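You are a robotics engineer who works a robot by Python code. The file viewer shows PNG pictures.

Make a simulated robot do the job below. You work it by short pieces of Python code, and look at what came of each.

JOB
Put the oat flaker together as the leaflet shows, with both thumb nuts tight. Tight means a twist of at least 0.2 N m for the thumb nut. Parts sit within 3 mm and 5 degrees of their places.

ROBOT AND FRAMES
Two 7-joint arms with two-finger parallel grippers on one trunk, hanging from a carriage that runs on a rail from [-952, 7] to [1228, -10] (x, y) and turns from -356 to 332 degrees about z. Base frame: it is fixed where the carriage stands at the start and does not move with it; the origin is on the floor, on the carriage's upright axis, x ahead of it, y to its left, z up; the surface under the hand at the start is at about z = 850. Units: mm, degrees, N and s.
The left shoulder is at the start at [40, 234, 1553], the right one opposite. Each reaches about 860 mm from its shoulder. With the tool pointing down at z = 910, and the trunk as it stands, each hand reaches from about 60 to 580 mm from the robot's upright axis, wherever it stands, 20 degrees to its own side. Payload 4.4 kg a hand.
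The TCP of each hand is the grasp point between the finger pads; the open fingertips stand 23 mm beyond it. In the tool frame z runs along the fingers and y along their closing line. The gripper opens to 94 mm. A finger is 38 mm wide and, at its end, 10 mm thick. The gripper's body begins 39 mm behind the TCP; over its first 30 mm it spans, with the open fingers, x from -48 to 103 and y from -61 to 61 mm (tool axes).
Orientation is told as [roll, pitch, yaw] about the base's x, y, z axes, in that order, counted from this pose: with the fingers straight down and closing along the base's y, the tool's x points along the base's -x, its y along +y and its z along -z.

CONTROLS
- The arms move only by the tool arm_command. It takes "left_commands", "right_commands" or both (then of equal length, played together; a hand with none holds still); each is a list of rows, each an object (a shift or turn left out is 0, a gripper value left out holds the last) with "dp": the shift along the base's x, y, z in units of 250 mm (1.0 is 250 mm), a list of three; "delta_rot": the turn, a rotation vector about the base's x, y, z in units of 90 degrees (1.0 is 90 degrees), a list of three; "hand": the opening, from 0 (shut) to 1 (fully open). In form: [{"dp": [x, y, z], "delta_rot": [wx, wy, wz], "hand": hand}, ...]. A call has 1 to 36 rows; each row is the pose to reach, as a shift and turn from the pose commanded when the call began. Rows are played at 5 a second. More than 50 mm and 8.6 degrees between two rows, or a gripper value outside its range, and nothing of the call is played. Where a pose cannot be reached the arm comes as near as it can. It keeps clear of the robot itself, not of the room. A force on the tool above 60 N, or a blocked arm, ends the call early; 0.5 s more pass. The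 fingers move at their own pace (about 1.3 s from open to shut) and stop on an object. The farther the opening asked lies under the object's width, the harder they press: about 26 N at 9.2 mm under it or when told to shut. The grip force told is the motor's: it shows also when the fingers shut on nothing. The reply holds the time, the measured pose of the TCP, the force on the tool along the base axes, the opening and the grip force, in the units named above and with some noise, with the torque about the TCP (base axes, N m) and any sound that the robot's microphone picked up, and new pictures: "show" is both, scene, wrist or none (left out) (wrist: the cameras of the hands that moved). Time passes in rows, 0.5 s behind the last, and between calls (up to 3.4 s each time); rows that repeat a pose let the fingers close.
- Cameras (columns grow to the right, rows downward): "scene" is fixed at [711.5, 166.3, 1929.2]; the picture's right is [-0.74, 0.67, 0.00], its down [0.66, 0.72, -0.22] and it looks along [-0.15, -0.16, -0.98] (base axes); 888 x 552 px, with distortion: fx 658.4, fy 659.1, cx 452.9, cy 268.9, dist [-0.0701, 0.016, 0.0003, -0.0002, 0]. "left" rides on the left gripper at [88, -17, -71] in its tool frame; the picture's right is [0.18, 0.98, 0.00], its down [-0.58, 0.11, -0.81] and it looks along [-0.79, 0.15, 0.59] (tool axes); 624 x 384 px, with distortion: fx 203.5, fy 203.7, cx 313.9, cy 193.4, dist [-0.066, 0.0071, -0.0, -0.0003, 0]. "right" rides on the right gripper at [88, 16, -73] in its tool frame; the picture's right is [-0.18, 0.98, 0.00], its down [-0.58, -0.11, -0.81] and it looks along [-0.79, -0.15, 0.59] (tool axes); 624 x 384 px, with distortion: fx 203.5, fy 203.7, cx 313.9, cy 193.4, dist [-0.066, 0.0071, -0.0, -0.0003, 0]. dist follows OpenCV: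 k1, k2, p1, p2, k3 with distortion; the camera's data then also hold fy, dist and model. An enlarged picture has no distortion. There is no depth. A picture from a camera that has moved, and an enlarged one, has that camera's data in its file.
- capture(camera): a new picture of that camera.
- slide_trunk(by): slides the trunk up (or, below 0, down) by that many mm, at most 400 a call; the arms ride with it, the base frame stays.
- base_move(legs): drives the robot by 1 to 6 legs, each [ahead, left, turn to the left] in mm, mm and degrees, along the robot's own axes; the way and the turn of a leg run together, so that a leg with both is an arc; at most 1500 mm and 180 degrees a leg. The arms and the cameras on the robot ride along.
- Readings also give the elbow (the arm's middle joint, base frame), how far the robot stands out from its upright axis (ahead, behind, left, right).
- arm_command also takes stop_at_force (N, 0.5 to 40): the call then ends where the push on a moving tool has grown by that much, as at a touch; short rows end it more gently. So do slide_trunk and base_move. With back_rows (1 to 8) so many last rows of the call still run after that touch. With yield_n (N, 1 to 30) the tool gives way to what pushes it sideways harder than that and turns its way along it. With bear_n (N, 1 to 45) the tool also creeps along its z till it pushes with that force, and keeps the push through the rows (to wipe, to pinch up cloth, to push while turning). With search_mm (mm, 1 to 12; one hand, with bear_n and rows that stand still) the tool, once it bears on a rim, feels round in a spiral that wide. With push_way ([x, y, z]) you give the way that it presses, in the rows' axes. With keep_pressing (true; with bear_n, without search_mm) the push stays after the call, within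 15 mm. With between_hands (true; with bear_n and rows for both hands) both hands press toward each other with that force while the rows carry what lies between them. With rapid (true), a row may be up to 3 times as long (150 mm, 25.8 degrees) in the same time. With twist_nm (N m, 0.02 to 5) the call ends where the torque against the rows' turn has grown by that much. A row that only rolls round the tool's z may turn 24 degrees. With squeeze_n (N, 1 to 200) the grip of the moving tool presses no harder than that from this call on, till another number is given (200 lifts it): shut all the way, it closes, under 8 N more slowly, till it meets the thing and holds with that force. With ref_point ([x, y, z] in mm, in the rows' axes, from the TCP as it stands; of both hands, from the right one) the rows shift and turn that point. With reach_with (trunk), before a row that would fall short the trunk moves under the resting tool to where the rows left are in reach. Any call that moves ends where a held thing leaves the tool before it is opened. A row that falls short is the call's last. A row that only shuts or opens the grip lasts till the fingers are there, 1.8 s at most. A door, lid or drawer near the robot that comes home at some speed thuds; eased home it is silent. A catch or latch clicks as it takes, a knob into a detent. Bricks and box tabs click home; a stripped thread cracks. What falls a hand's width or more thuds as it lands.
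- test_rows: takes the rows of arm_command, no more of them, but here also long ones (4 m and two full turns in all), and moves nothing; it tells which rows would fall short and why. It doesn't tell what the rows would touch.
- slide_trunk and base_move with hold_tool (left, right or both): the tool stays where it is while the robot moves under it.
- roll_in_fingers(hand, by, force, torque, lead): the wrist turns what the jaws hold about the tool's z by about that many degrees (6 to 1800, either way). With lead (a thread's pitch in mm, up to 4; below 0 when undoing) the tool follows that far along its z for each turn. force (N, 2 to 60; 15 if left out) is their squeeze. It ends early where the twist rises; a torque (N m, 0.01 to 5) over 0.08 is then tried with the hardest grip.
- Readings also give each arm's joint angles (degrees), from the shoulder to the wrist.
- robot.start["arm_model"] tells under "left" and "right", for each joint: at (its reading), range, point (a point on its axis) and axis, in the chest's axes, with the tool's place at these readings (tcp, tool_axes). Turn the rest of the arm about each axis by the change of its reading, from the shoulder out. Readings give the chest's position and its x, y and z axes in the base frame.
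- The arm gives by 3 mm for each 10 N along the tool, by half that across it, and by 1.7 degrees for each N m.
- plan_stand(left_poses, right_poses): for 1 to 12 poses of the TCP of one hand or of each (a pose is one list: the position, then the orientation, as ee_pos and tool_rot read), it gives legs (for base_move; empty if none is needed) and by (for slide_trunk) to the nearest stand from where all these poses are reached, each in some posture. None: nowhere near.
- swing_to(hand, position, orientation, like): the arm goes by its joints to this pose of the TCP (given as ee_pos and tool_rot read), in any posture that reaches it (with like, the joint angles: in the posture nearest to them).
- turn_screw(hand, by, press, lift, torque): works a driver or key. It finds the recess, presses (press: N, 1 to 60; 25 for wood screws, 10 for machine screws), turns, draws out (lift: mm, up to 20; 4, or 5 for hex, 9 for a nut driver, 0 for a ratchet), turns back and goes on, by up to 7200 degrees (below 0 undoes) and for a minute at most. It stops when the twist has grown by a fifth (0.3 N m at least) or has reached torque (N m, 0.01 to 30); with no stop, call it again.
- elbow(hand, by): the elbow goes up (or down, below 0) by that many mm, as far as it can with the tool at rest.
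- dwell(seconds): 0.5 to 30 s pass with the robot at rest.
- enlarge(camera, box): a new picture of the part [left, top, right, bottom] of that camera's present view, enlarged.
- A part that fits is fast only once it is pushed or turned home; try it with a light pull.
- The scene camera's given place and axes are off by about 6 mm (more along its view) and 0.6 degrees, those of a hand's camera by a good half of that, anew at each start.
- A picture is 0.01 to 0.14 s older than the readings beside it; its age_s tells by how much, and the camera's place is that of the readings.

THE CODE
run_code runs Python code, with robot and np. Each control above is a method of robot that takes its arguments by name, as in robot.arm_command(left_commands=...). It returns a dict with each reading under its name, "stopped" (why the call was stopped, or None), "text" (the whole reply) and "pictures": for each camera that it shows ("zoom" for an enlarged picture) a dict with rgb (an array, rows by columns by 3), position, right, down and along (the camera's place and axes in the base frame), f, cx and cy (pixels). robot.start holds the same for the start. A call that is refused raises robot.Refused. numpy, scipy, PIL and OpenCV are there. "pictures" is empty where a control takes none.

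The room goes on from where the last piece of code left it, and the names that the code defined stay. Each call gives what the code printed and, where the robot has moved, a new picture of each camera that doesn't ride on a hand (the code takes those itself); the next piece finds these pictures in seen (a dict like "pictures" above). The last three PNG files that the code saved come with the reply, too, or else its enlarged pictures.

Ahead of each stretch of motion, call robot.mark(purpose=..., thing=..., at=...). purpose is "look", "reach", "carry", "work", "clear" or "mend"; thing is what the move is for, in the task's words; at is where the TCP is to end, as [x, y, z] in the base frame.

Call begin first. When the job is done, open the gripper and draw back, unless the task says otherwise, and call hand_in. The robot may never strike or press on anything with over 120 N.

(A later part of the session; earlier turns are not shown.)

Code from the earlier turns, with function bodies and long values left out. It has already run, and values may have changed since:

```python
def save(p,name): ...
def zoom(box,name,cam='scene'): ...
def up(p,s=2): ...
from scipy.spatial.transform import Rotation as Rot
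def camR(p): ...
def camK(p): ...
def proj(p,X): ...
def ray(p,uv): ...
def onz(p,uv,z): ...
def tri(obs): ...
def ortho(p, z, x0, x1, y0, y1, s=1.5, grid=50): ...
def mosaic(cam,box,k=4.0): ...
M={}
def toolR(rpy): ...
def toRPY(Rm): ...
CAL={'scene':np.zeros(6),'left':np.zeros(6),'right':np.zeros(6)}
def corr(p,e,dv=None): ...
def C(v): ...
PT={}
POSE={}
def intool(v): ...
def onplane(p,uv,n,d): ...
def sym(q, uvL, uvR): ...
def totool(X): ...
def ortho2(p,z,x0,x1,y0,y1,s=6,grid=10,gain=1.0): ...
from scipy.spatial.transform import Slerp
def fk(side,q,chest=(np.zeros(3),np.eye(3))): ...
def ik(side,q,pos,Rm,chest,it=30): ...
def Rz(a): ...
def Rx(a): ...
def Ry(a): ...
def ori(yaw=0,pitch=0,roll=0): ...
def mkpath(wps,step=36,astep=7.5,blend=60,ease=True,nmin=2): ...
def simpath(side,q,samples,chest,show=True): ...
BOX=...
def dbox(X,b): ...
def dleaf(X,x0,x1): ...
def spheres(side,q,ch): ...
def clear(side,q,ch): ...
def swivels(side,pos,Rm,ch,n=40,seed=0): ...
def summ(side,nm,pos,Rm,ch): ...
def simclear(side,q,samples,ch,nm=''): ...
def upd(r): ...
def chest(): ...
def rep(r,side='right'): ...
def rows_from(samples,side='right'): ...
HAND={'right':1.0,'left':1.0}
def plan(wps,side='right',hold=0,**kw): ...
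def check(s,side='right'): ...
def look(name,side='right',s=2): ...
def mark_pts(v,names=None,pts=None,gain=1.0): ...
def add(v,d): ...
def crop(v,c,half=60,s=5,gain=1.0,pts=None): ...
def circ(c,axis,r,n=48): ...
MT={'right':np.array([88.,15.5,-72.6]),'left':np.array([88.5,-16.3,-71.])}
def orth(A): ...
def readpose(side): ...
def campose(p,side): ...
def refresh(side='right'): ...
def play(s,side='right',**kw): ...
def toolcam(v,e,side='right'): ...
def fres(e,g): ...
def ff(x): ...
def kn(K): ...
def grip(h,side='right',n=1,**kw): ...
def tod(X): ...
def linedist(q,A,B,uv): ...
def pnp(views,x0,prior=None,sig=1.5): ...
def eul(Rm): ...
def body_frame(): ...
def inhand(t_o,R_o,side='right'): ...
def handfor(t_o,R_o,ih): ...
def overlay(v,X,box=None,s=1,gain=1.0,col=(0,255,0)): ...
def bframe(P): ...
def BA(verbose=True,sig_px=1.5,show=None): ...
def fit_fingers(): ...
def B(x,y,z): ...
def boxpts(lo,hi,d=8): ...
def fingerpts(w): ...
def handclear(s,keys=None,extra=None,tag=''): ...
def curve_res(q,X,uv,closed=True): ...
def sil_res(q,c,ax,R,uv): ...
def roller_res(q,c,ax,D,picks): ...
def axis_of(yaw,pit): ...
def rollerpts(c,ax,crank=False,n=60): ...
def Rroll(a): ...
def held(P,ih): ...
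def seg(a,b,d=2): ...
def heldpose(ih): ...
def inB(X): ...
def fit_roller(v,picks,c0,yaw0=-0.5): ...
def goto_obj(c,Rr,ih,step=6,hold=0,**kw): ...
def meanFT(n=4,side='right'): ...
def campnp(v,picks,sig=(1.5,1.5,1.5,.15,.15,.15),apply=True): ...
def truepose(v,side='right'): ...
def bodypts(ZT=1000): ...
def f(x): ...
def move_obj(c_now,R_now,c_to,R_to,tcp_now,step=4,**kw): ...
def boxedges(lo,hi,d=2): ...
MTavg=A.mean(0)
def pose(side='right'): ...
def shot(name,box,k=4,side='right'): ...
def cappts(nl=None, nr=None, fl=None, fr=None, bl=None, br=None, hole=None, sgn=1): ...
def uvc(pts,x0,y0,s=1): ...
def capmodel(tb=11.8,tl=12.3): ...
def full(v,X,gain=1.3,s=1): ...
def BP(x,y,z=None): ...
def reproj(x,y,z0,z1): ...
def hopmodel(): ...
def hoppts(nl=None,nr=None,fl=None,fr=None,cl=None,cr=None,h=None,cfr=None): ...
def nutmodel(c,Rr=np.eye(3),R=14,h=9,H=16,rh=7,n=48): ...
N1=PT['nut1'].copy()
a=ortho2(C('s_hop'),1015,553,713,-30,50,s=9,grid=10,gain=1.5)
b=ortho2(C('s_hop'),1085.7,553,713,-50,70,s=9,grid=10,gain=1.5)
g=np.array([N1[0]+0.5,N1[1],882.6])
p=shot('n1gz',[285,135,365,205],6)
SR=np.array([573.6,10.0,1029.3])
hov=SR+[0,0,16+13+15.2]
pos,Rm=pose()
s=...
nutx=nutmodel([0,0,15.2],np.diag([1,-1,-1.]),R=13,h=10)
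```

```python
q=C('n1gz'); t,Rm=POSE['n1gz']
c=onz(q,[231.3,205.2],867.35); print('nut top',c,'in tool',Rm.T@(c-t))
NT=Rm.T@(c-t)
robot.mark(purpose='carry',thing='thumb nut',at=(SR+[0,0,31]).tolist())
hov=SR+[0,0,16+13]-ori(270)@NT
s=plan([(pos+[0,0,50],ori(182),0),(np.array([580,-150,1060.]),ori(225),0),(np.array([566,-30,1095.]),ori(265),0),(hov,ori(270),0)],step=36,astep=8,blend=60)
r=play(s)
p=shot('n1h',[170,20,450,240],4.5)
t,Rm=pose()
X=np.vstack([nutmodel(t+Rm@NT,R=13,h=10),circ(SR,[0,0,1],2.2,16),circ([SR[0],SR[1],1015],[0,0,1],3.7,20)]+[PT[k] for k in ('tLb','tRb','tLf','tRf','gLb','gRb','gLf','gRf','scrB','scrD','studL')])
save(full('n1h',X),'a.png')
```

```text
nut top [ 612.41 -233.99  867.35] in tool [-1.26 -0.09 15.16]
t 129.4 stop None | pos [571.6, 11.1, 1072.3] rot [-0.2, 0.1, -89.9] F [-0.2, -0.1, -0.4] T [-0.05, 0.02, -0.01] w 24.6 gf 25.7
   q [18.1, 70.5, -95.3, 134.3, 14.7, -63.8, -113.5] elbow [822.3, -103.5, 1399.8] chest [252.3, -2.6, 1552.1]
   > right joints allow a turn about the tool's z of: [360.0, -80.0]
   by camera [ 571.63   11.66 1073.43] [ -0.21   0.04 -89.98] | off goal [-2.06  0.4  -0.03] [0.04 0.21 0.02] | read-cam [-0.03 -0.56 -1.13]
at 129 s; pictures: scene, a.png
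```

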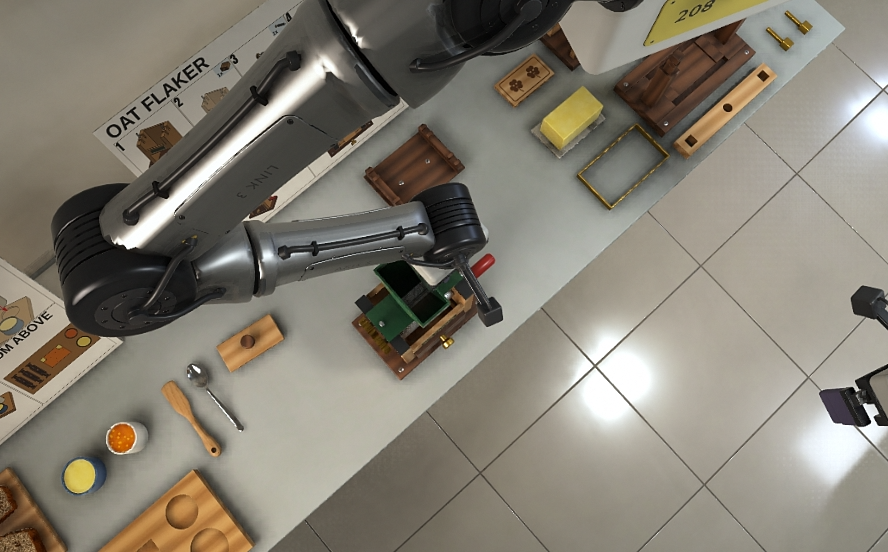

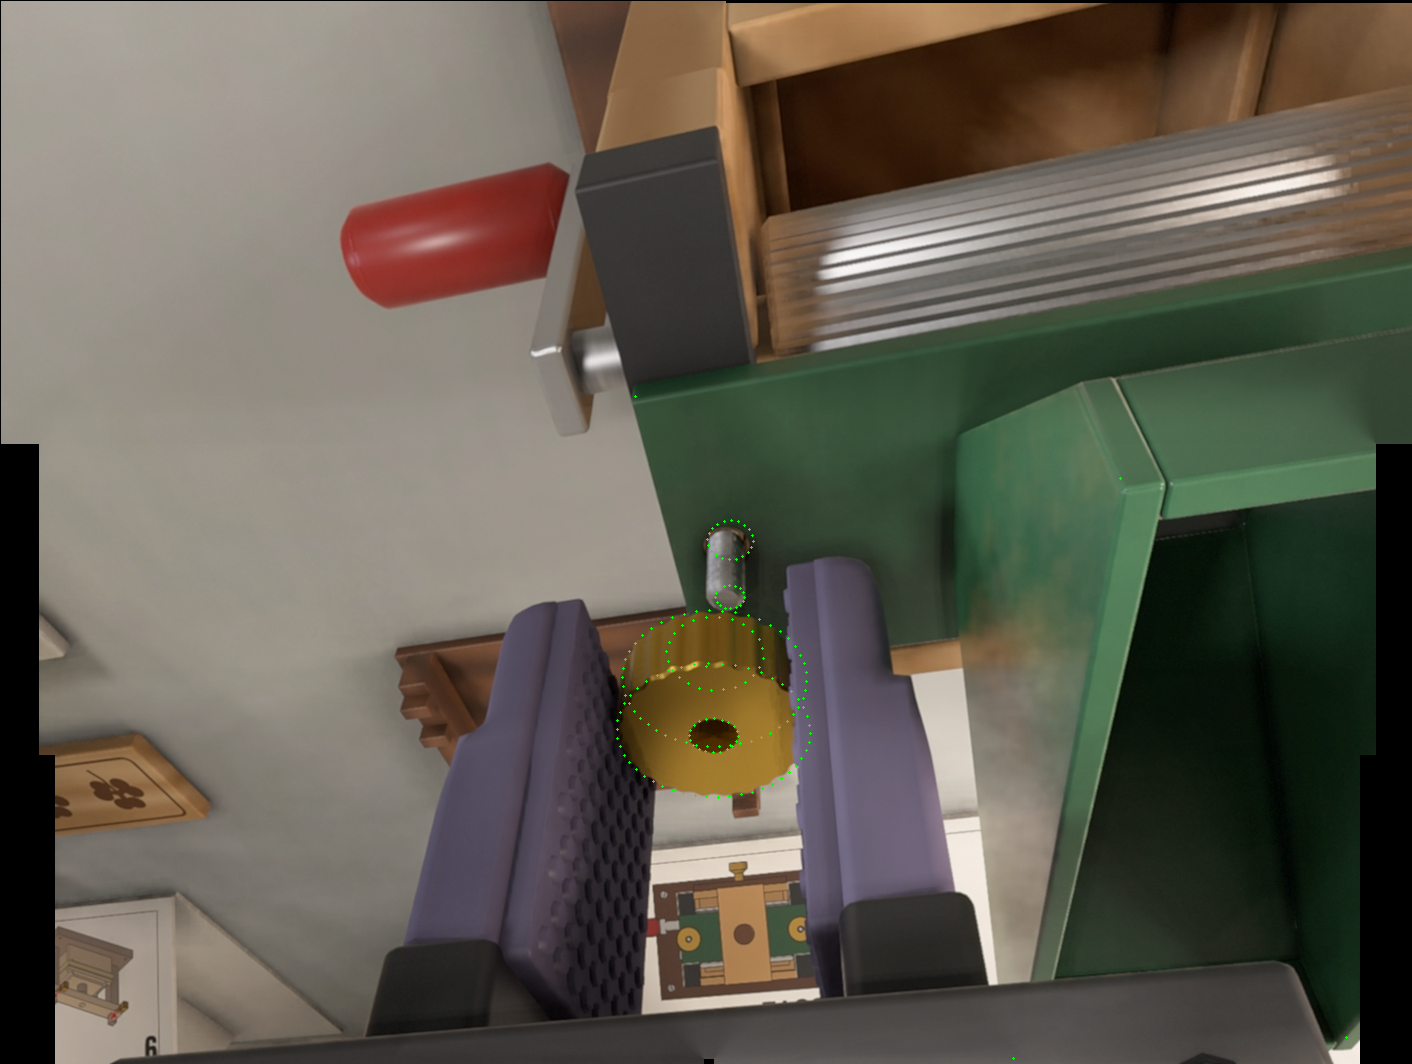

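```python
t,Rm=pose()
tipobs=onz(C('n1h'),[728,598],1029.3); baseobs=onz(C('n1h'),[728,544],1014.6); print(tipobs,baseobs,'nut',t+Rm@NT)
ax=np.array([tipobs[0],tipobs[1]*0.6+baseobs[1]*0.4,0])
R270=ori(270)
def tcp_for(ztop,Rm=R270): return np.array([ax[0],ax[1],ztop])-Rm@NT
zs=[1055.5,1052,1049.5,1047.8,1046.5,1045.3,1044.1,1042.9,1041.7,1040.5,1039,1037.5,1036,1034.5]
s=[(tcp_for(z),R270,0.0) for z in zs]
r=play(s,stop_at_force=3)
p=shot('n1i',[170,20,450,240],4.5)
t,Rm=pose(); print('nut top',t+Rm@NT)
X=np.vstack([nutmodel(t+Rm@NT,R=13,h=10),circ([SR[0],SR[1],1014.6],[0,0,1],3.7,20)]+[PT[k] for k in ('tLb','tRb','tLf','tRf','gLb','gRb','gLf','gRf','scrB','scrD','studL')])
save(full('n1i',X),'a.png')
```

```text
[ 573.3     9.85 1029.3 ] [ 573.09    9.06 1014.6 ] nut [ 571.48   10.4  1058.27]
t 131.7 stop stopped in row 8 (right hand): the force on the tool changed by as much as was asked; the commanded pose now lies on the row's line, as far along as the tool got | pos [575.5, 9.7, 1060.2] rot [-0.3, 0.2, -90.0] F [-2.1, 1.3, 1.0] T [0.0, 0.07, 0.02] w 24.6 gf 25.9
   q [17.7, 70.0, -95.4, 132.0, 14.4, -62.0, -113.6] elbow [818.8, -106.9, 1399.9] chest [252.1, -2.6, 1552.1]
   > right joints allow a turn about the tool's z of: [360.0, -80.0]
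   > stopped in row 8 (right hand): the force on the tool changed by as much as was asked; the commanded pose now lies on the row's line, as far along as the tool got
   by camera [ 575.04   11.03 1060.62] [ -0.32   0.14 -90.04] | off goal [ 1.65  0.23 10.96] [ 0.14  0.32 -0.04] | read-cam [ 0.46 -1.33 -0.42]
nut top [ 574.86    9.8  1045.46]
at 132 s; pictures: scene, a.png
```

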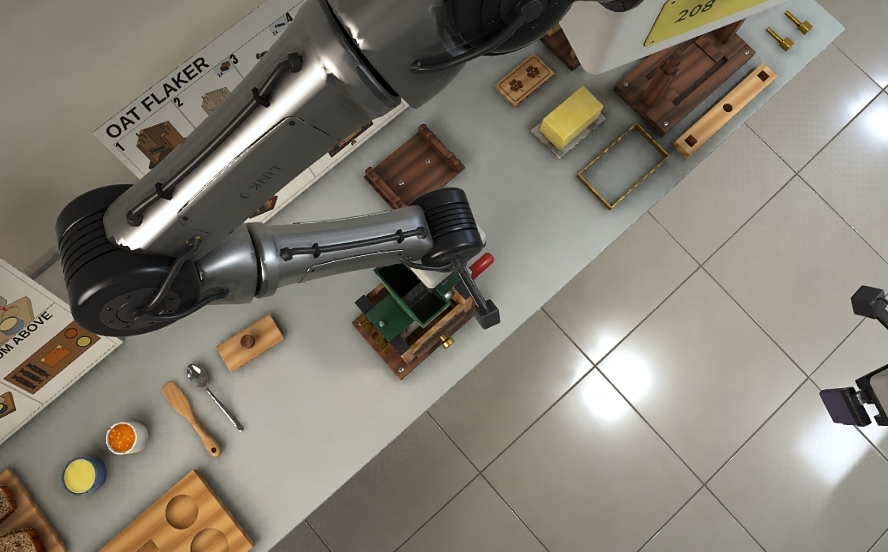

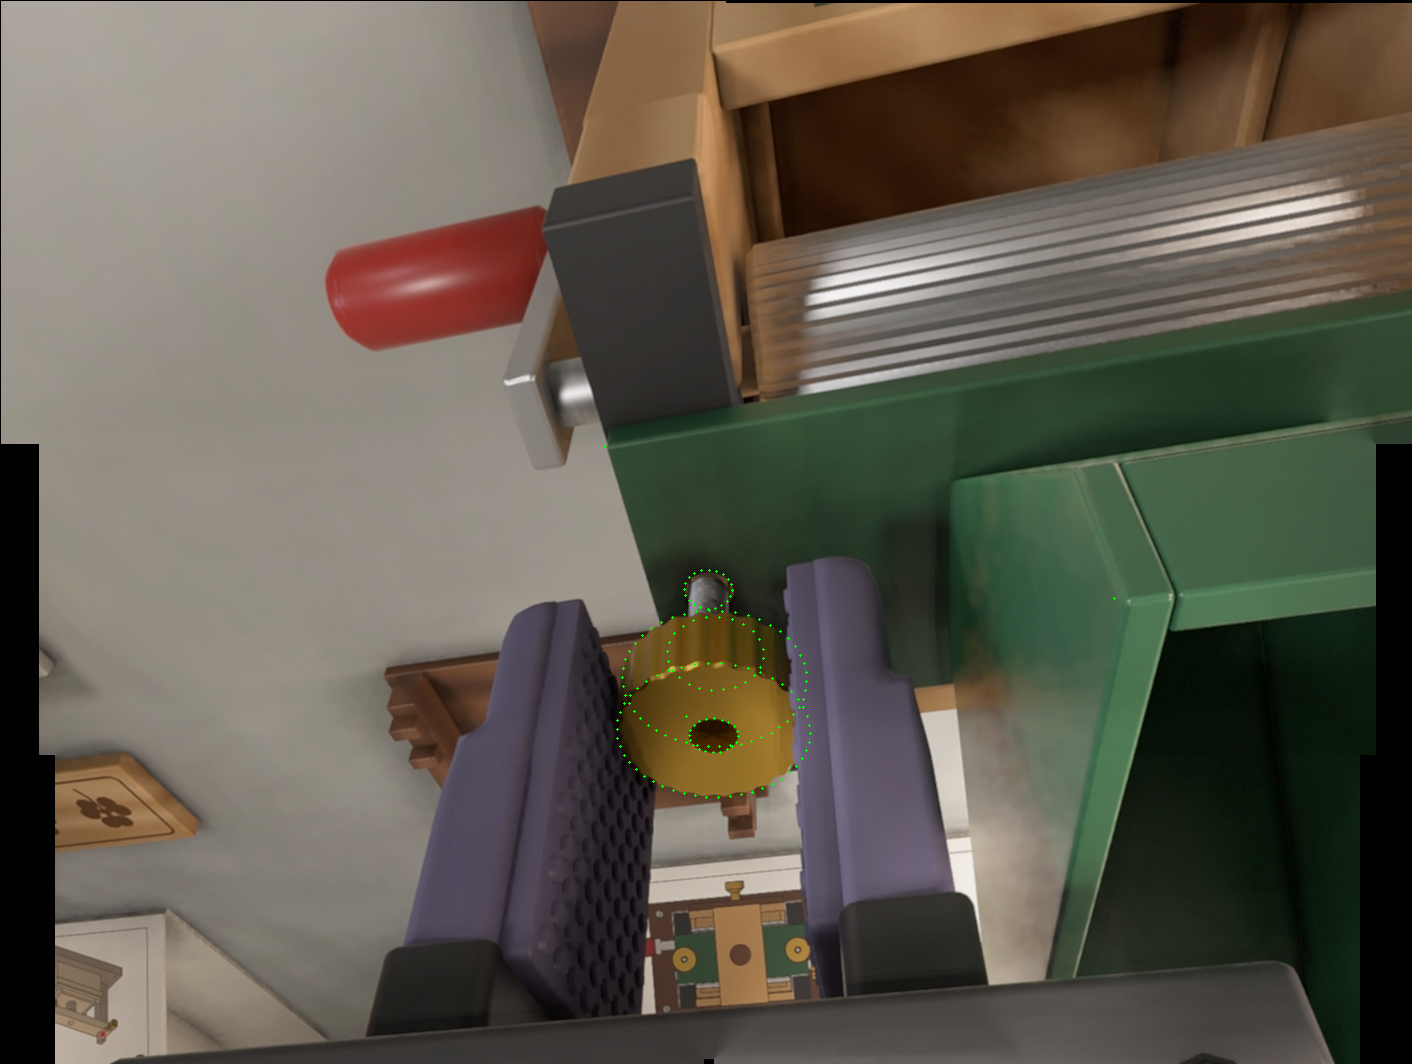

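```python
t,Rm=pose()
d=np.array([-1.0,0.4,0])
s=[(t+d*0.7,Rm,0.0)]+[(t+d+[0,0,-z],Rm,0.0) for z in (0.5,1.3,2.2,3.2,4.4,5.6,7,8.5,10)]
r=play(s,stop_at_force=4)
p=shot('n1j',[170,20,450,240],4.5)
t,Rm=pose(); print('nut top',t+Rm@NT)
X=np.vstack([nutmodel(t+Rm@NT,R=13,h=10),circ([SR[0],SR[1],1014.6],[0,0,1],3.7,20)]+[PT[k] for k in ('tLb','tRb','tLf','tRf','gLb','gRb','gLf','gRf','scrB','scrD','studL')])
save(full('n1j',X),'a.png')
```

```text
t 133.6 stop stopped in row 6 (right hand): the force on the tool changed by as much as was asked; the commanded pose now lies on the row's line, as far along as the tool got | pos [573.7, 10.5, 1059.7] rot [-0.2, 0.1, -90.0] F [1.0, 0.3, -0.3] T [0.04, 0.0, -0.01] w 24.6 gf 26.0
   q [17.7, 69.7, -95.4, 131.9, 14.4, -62.3, -113.5] elbow [823.8, -106.0, 1397.2] chest [252.2, -2.6, 1552.1]
   > right joints allow a turn about the tool's z of: [360.0, -80.0]
   > stopped in row 6 (right hand): the force on the tool changed by as much as was asked; the commanded pose now lies on the row's line, as far along as the tool got
   by camera [ 573.99   11.32 1060.77] [ -0.23   0.05 -90.05] | off goal [-0.05 -0.1  10.15] [-0.09 -0.09 -0.01] | read-cam [-0.29 -0.82 -1.07]
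nut top [ 573.83   10.07 1045.61]
at 134 s; pictures: scene, a.png
```

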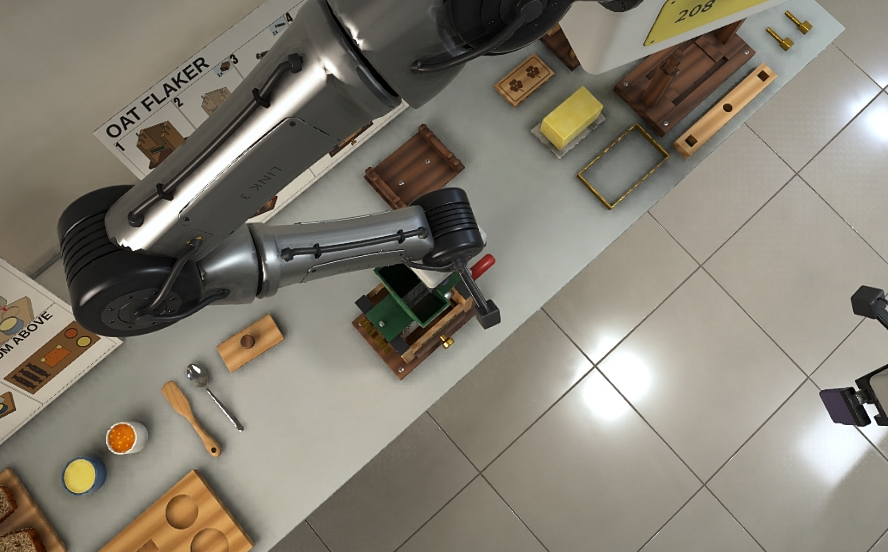

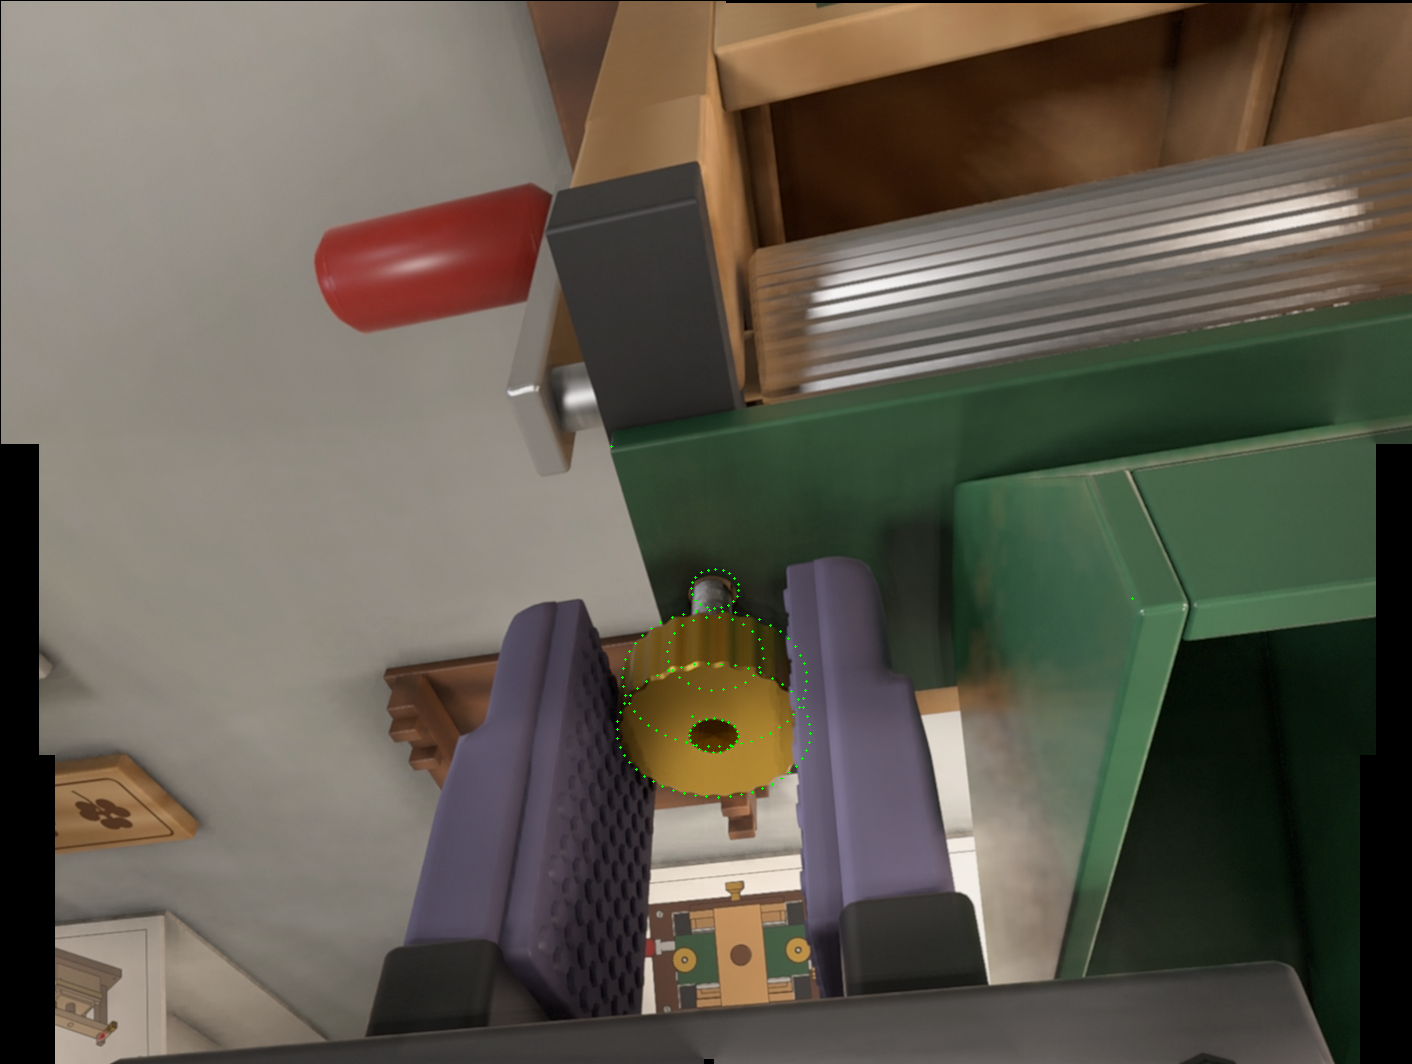

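```python
def rollrows(total,step=20,hand=None,dz=0.0,ease=True,hold=0):
    n=int(np.ceil(abs(total)/step))+(1 if ease else 0); w=np.ones(n)
    if ease and n>=3: w[0]=w[-1]=0.5
    u=np.cumsum(w)/w.sum(); rows=[]
    for x in list(u)+[1.0]*hold:
        row={'dp':[0,0,dz*x/250],'delta_rot':[0,0,-total*x/90]}
        if hand is not None: row['hand']=hand
        rows.append(row)
    return rows
def run(rows,**kw):
    r=robot.arm_command(right_commands=rows,**kw)
    if 'hand' in rows[-1]: HAND['right']=rows[-1]['hand']
    rep(r); refresh(); p,Rm=pose(); print('   pose',p,toRPY(Rm)); return r
t,Rm=pose()
robot.mark(purpose='work',thing='thumb nut',at=[573.6,10.0,1046.0])
r=run(rollrows(180,step=15,hold=2),bear_n=3,twist_nm=0.15)
p=shot('n1k',[170,20,450,240],4.5)
t,Rm=pose(); print('nut top',t+Rm@NT)
def refs(): return [PT[k] for k in ('tLb','tRb','tLf','tRf','gLb','gRb','gLf','gRf','scrA','scrB','scrC','scrD')]
X=np.vstack([nutmodel(t+Rm@NT,R=13,h=10),circ([SR[0],SR[1],1014.6],[0,0,1],3.7,20)]+refs())
save(full('n1k',X),'a.png')
```

```text
t 136.8 stop None | pos [573.0, 9.1, 1053.1] rot [0.1, -0.2, 89.4] F [-1.3, -2.1, 3.6] T [-0.03, -0.04, 0.05] w 24.6 gf 26.0
   q [-16.1, 65.7, -56.4, 130.7, 16.0, -65.6, 51.3] elbow [788.5, -175.9, 1373.8] chest [252.2, -2.8, 1552.1]
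   > left_mean force: [0.24, -0.2, -0.03]
   > right_mean force: [-1.46, -1.85, 1.94]
   > right joints allow a turn about the tool's z of: [210.0, -260.0]
   pose [ 573.57    8.62 1053.81] [ 0.05 -0.23 89.44]
nut top [ 573.67    9.93 1038.66]
at 137 s; pictures: scene, a.png
```

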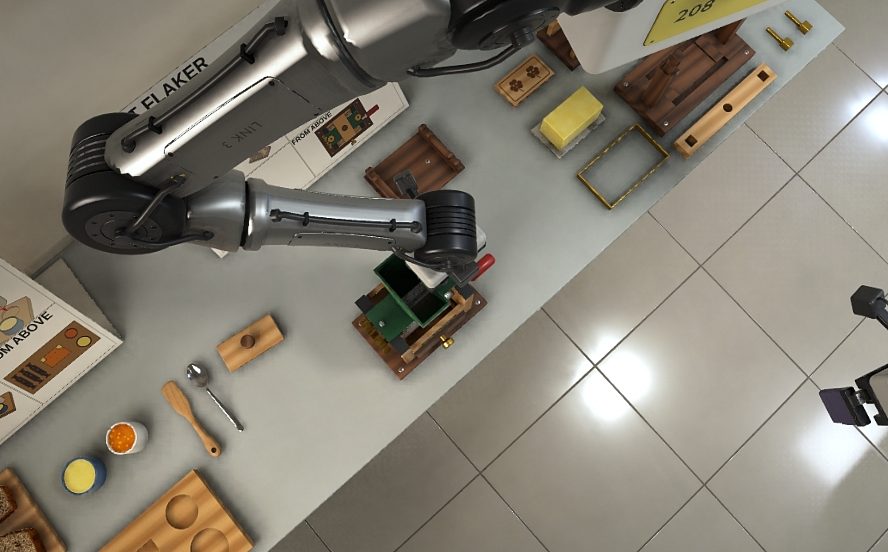

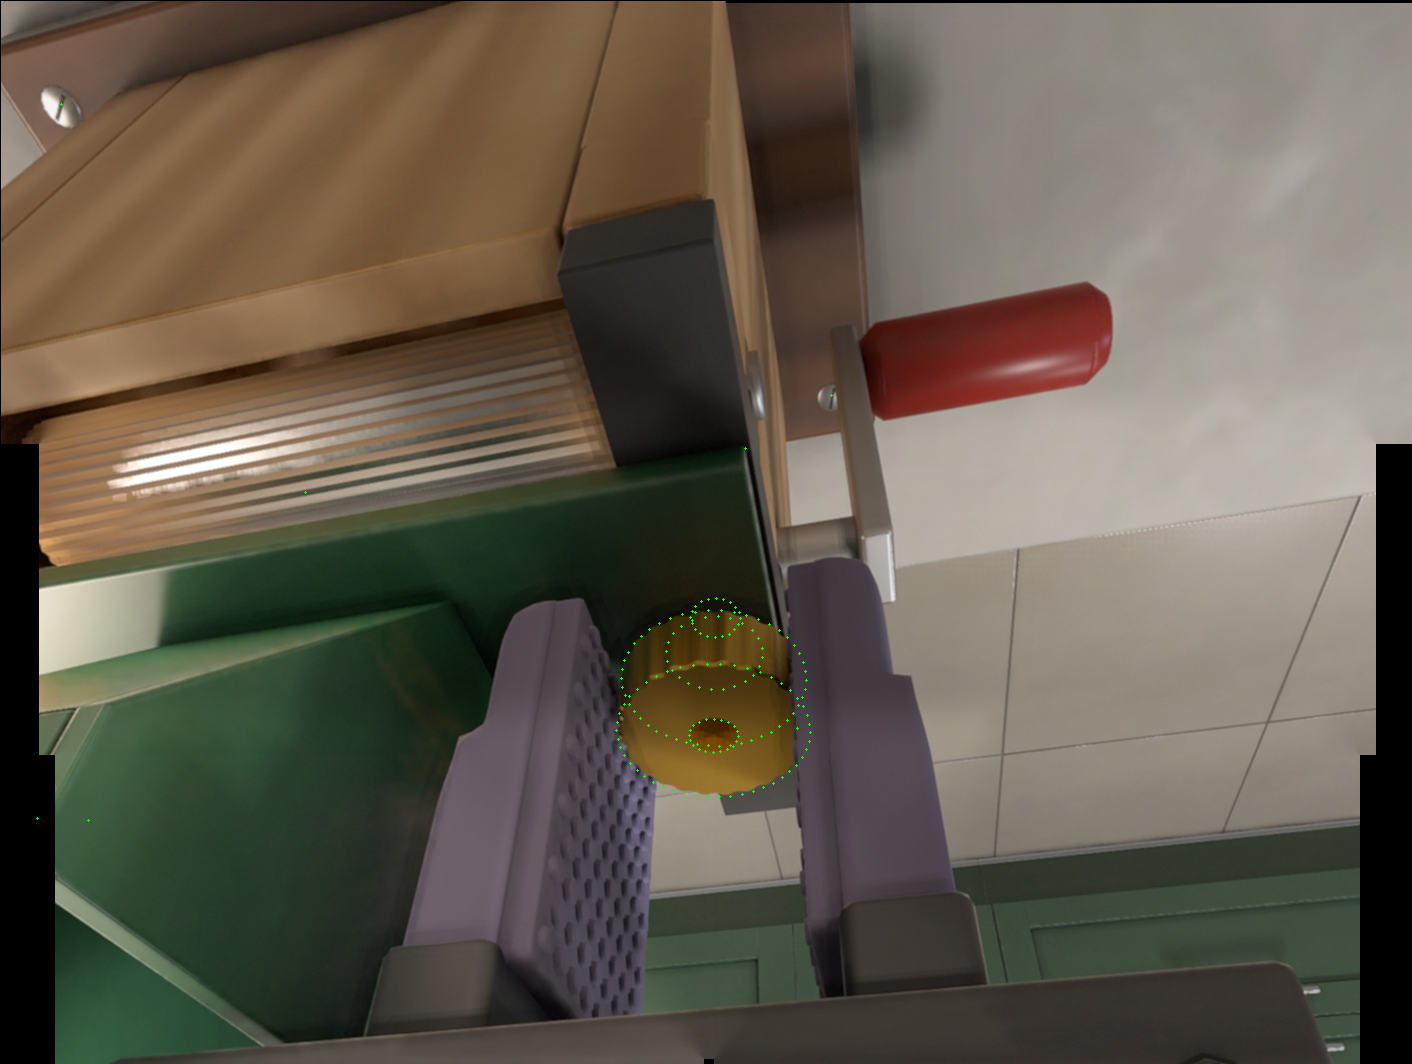

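```python
r=run(rollrows(95,step=19,hold=2),bear_n=4,twist_nm=0.15)
p=shot('n1l',[130,0,500,260],3.5)
t,Rm=pose(); print('nut top',t+Rm@NT)
X=np.vstack([nutmodel(t+Rm@NT,R=13,h=10),circ([SR[0],SR[1],1014.6],[0,0,1],3.7,20)]+refs())
save(full('n1l',X),'a.png')
```

```text
t 138.8 stop None | pos [573.4, 10.3, 1052.6] rot [-0.1, 0.3, -5.4] F [-2.9, -0.5, 2.6] T [0.04, 0.1, 0.01] w 24.6 gf 25.8
   q [-36.9, 53.6, -28.1, 130.6, 17.7, -71.2, 127.7] elbow [723.4, -245.5, 1347.2] chest [252.1, -2.6, 1552.1]
   > left_mean force: [-0.15, 0.12, -0.25]
   > right_mean force: [-2.6, -0.04, 2.73]
   > right joints allow a turn about the tool's z of: [110.0, -360.0]
   pose [ 572.83   10.78 1053.06] [-0.13  0.21 -5.43]
nut top [ 574.02   10.54 1037.9 ]
at 139 s; pictures: scene, a.png
```

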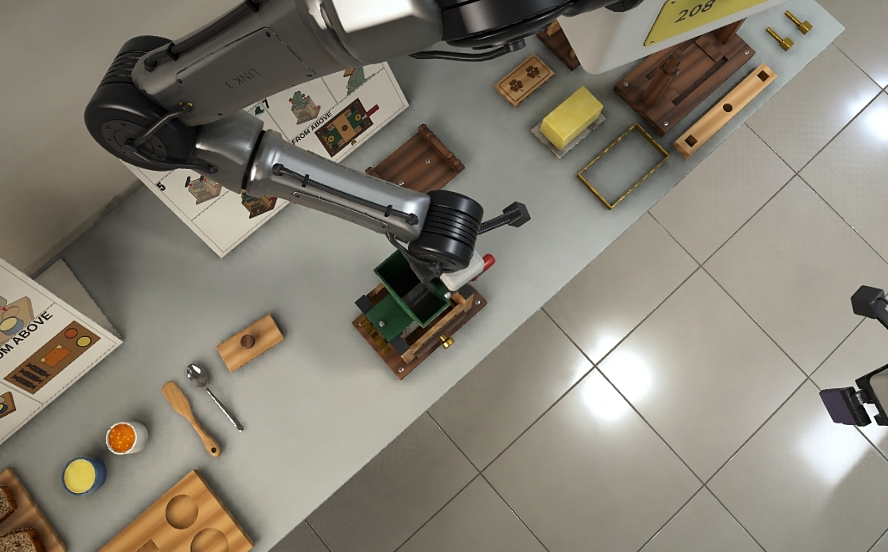

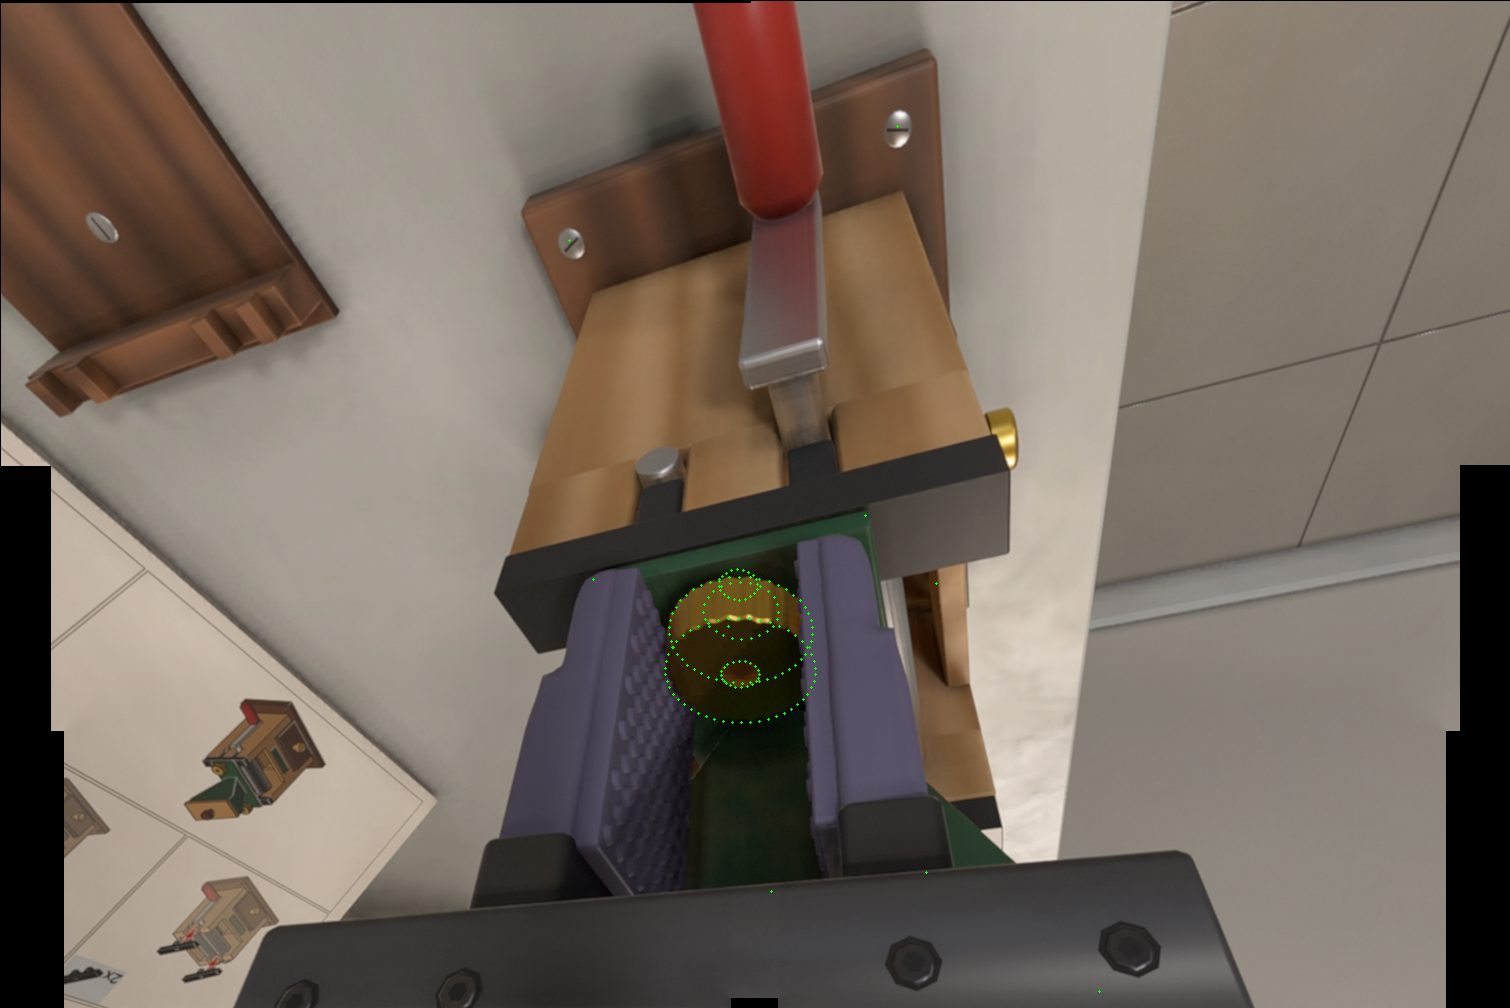

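```python
def relrow(p,Rm,p0,Rm0,hand=None):
    row={'dp':((p-p0)/250).tolist(),'delta_rot':(np.degrees(Rot.from_matrix(Rm@Rm0.T).as_rotvec())/90).tolist()}
    if hand is not None: row['hand']=hand
    return row
def backstroke(p0,y0,p1,y1,side,lean=5.0,w=35,step=22):
    """open, lean away from the hopper, roll back from yaw y0 to y1, stand upright, shut. side=-1: stud at -x"""
    L=Ry(side*lean); h=w/94; off=np.array([side*(15*np.sin(np.radians(lean))+0.3),0,0])
    pm=p1+off; s=[(p0,ori(y0),h),(pm,L@ori(y0+6),h)]
    tot=(y1-6)-(y0+6); n=int(np.ceil(tot/step))+1; wt=np.ones(n); wt[0]=wt[-1]=0.6; u=np.cumsum(wt)/wt.sum()
    s+=[(pm,L@ori(y0+6+tot*x),h) for x in u]
    s+=[(p1,ori(y1),h),(p1,ori(y1),0.0)]
    return s
print(Ry(-5)@[0,0,1])
p0=np.array([573.4,10.2,1052.5]); p1=p0+[-0.4,0,1.3]
s=backstroke(p0,-5.4,p1,270,-1)
def dense(s,k=4):
    out=[]
    for a,b in zip(s[:-1],s[1:]):
        sl=Slerp([0,1],Rot.from_matrix([a[1],b[1]]))
        for u in np.arange(k)/k: out.append((a[0]+(b[0]-a[0])*u,sl(u).as_matrix(),max(a[2]+(b[2]-a[2])*u,25/94)))
    return out
BOX['hopper']=([609.6,-41.4,1011],[657.4,59.2,1085.7])
handclear(dense(s),keys=['hopper'])
s2=[(p-[0,0,5.5],Rm,h) for p,Rm,h in s]; handclear(dense(s2),keys=['hopper'])
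rows=[relrow(p,Rm,p0,ori(-5.4),h) for p,Rm,h in s]
print(robot.test_rows(right_commands=rows)['text'],len(rows))
```

```text
[-0.09  0.    1.  ]
 5hoppe 7hoppe 10hoppe 12hoppe 14hoppe 12hoppe 11hoppe 10hoppe 10hoppe 9hoppe 8hoppe 6hoppe 5hoppe 3hoppe 3hoppe 2hoppe 2hoppe 2hoppe 2hoppe 3hoppe 4hoppe 5hoppe 7hoppe 6hoppe 4hoppe 3hoppe 2hoppe 2hoppe 2hoppe 2hoppe 2hoppe 3hoppe 4hoppe 6hoppe 7hoppe 9hoppe 10hoppe 10hoppe 12hoppe 14hoppe 11hoppe 10hoppe 10hoppe 8hoppe 7hoppe 5hoppe 4hoppe 3hoppe 2hoppe 2hoppe 2hoppe 2hoppe 3hoppe 3hoppe 4hoppe 5hoppe 5hoppe 5hoppe 5hoppe 5hoppe 4hoppe 6hoppe 6hoppe 6hoppe
 2hoppe 4hoppe 7hoppe 10hoppe 12hoppe 9hoppe 7hoppe 5hoppe 4hoppe 4hoppe 4hoppe 4hoppe 4hoppe 3hoppe 3hoppe 2hoppe 2hoppe 2hoppe 2hoppe 3hoppe 4hoppe 4hoppe 4hoppe 4hoppe 4hoppe 3hoppe 2hoppe 2hoppe 2hoppe 2hoppe 2hoppe 3hoppe 4hoppe 4hoppe 4hoppe 4hoppe 4hoppe 5hoppe 9hoppe 11hoppe 7hoppe 5hoppe 4hoppe 4hoppe 4hoppe 4hoppe 4hoppe 3hoppe 2hoppe 2hoppe 2hoppe 2hoppe 3hoppe 3hoppe 4hoppe 4hoppe 4hoppe 3hoppe 2hoppe 1hoppe 1hoppe 1hoppe 1hoppe 1hoppe
right hand would fall short: row 11, 12, 13, 14 (row 11: the arm would meet the robot's body; short by 1.0 mm and 53.0 degrees; another posture of the arm reaches the last pose; with reach_with the robot looks for a place from which the rows are in reach) 17
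at 139 s; pictures: scene
```

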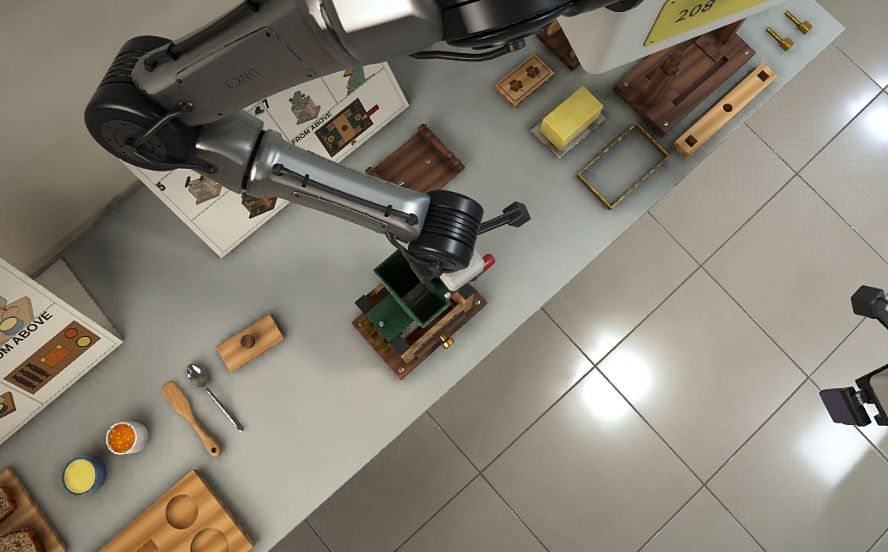

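```python
def relrows(s,p0,Rm0):
    rows=[]; prev=np.zeros(3)
    for p,Rm,h in s:
        v=np.degrees(Rot.from_matrix(Rm@Rm0.T).as_rotvec()); n=np.linalg.norm(v)
        if n>1e-6:
            c=[v,v-360*v/n]; v=min(c,key=lambda x:np.linalg.norm(x-prev))
        prev=v
        row={'dp':((p-p0)/250).tolist(),'delta_rot':(v/90).tolist()}
        if h is not None: row['hand']=float(h)
        rows.append(row)
    return rows
rows=relrows(s,p0,ori(-5.4))
for r_ in rows: print(np.round(np.array(r_['dp'])*250,2),np.round(np.array(r_['delta_rot'])*90,1),round(r_['hand'],2))
print(robot.test_rows(right_commands=rows)['text'],len(rows))
```

```text
[0. 0. 0.] [0. 0. 0.] 0.37
[-2.01  0.    1.3 ] [-0.3 -5.   6. ] 0.37
[-2.01  0.    1.3 ] [-0.8 -5.  18.9] 0.37
[-2.01  0.    1.3 ] [-1.8 -4.8 40.5] 0.37
[-2.01  0.    1.3 ] [-2.7 -4.5 62.1] 0.37
[-2.01  0.    1.3 ] [-3.7 -4.1 83.7] 0.37
[-2.01  0.    1.3 ] [ -4.6  -3.5 105.2] 0.37
[-2.01  0.    1.3 ] [ -5.5  -2.8 126.8] 0.37
[-2.01  0.    1.3 ] [ -6.5  -1.8 148.4] 0.37
[-2.01  0.    1.3 ] [ -7.4  -0.6 169.9] 0.37
[-2.01  0.    1.3 ] [ -8.4   0.9 191.5] 0.37
[-2.01  0.    1.3 ] [ -9.3   2.8 213. ] 0.37
[-2.01  0.    1.3 ] [-10.2   5.3 234.5] 0.37
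[-2.01  0.    1.3 ] [-11.2   8.8 256. ] 0.37
[-2.01  0.    1.3 ] [-11.7  11.6 268.8] 0.37
[-0.4  0.   1.3] [  0.    0.  275.4] 0.37
[-0.4  0.   1.3] [  0.    0.  275.4] 0.0
every row is in reach 17
at 139 s; pictures: scene
```

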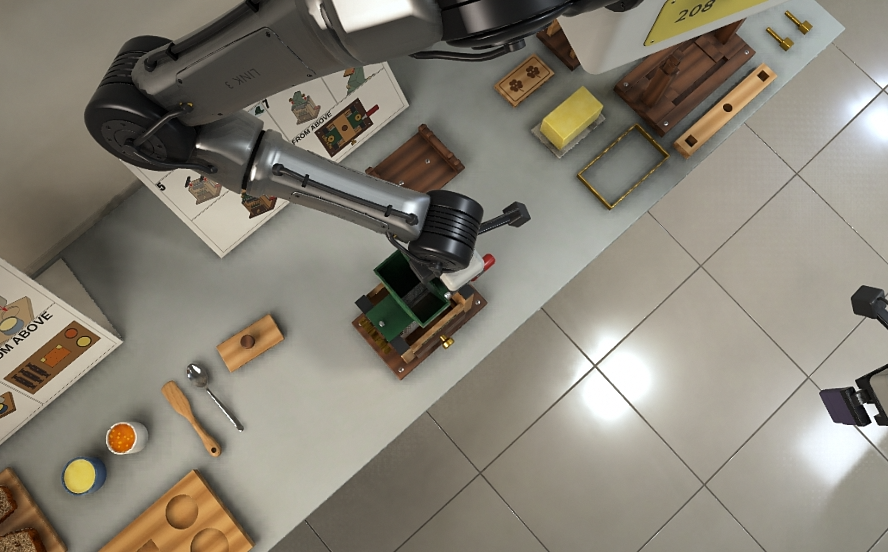

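```python
p1=p0+[-0.3,0,2.0]
s=backstroke(p0,-5.4,p1,270,-1)
try:
    r=run(relrows(s,p0,ori(-5.4)))
    p=shot('n1m',[170,20,450,240],4.5)
    t,Rm=pose()
    X=np.vstack([nutmodel([SR[0],SR[1],1038],R=13,h=10),circ([SR[0],SR[1],1014.6],[0,0,1],3.7,20)]+refs())
    save(full('n1m',X),'a.png')
except robot.Refused as e: print('refused',e)
```

```text
t 144.3 stop None | pos [572.9, 8.8, 1054.2] rot [-0.2, 0.0, -89.7] F [0.0, -0.3, -0.7] T [-0.01, 0.05, 0.04] w 24.6 gf 25.8
   q [17.1, 69.1, -95.3, 130.8, 13.8, -61.7, -113.8] elbow [819.8, -107.6, 1395.0] chest [252.2, -2.7, 1552.5]
   > right joints allow a turn about the tool's z of: [360.0, -80.0]
   pose [ 573.14   10.04 1054.31] [ -0.18   0.02 -89.67]
at 145 s; pictures: scene, a.png
```

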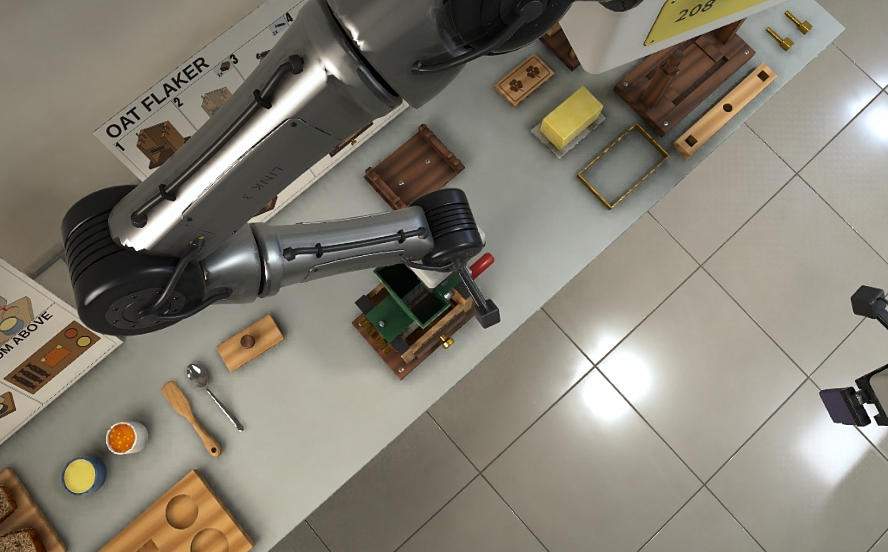

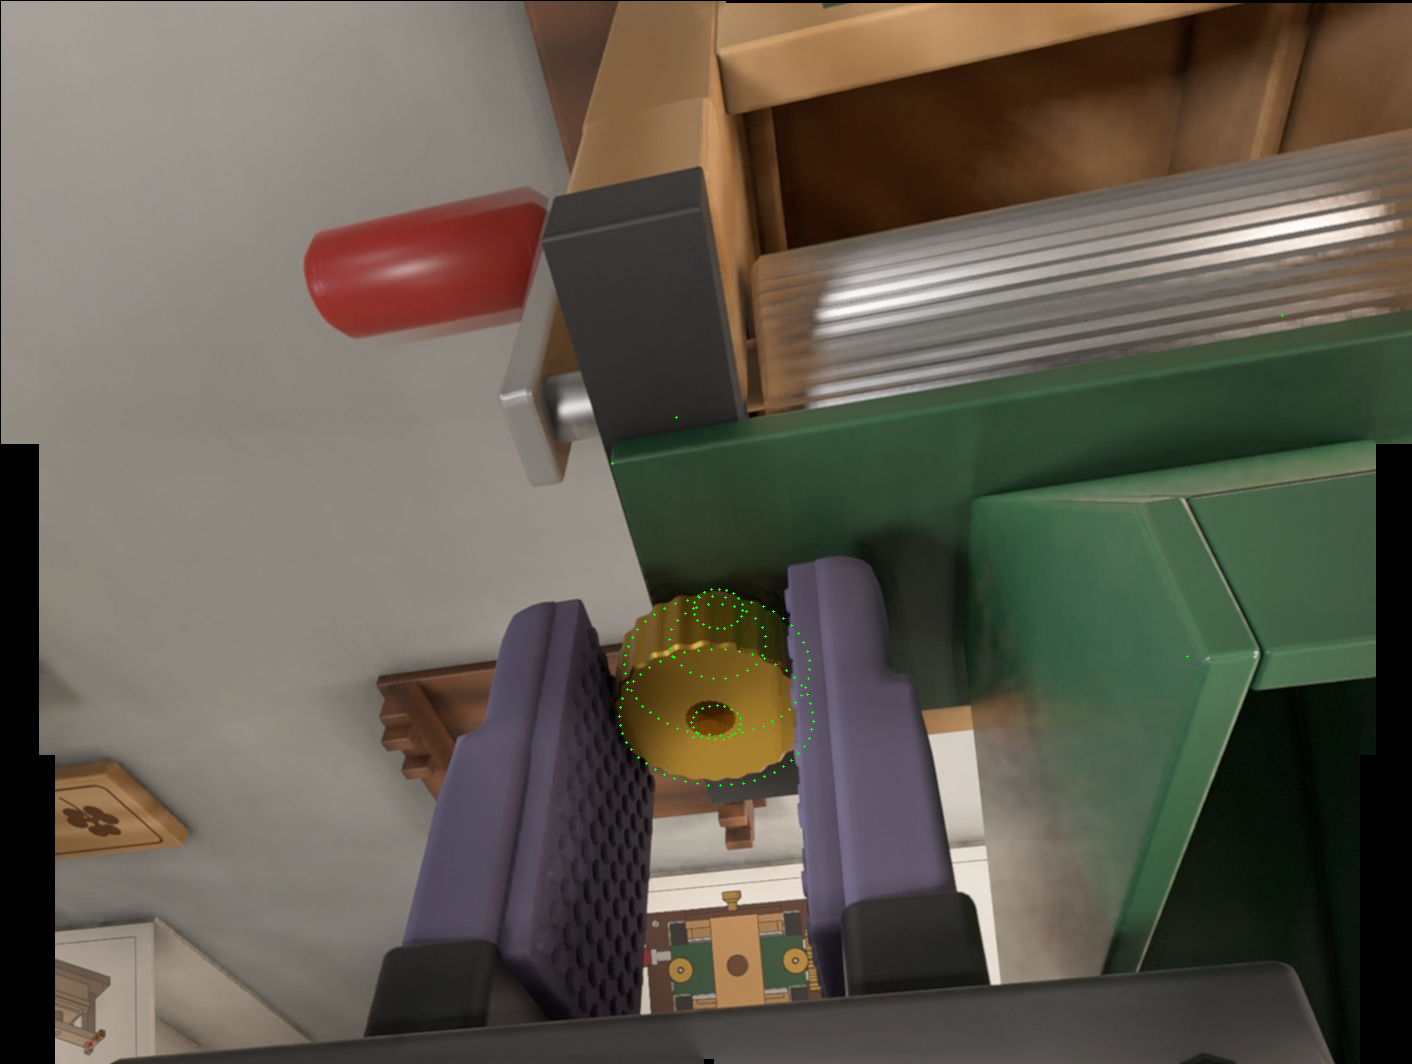

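```python
r=run(rollrows(270,step=21,hold=1),bear_n=2,twist_nm=0.15)
p=shot('n1n',[200,40,440,240],4.5)
t,Rm=pose()
X=np.vstack([nutmodel([SR[0],SR[1],1037],R=13,h=10),circ([SR[0],SR[1],1014.6],[0,0,1],3.7,20)]+refs())
save(full('n1n',X),'a.png')
```

```text
t 148.4 stop None | pos [573.1, 10.5, 1052.2] rot [-0.2, 0.2, -0.2] F [-4.3, 2.9, 2.9] T [0.0, 0.04, 0.0] w 24.4 gf 25.9
   q [-36.5, 54.3, -28.8, 130.6, 17.8, -70.7, 123.1] elbow [727.8, -244.1, 1347.3] chest [252.0, -2.5, 1552.5]
   > right joints allow a turn about the tool's z of: [120.0, -350.0]
   pose [ 572.52   10.33 1052.53] [-0.18  0.25 -0.2 ]
at 148 s; pictures: scene, a.png
```

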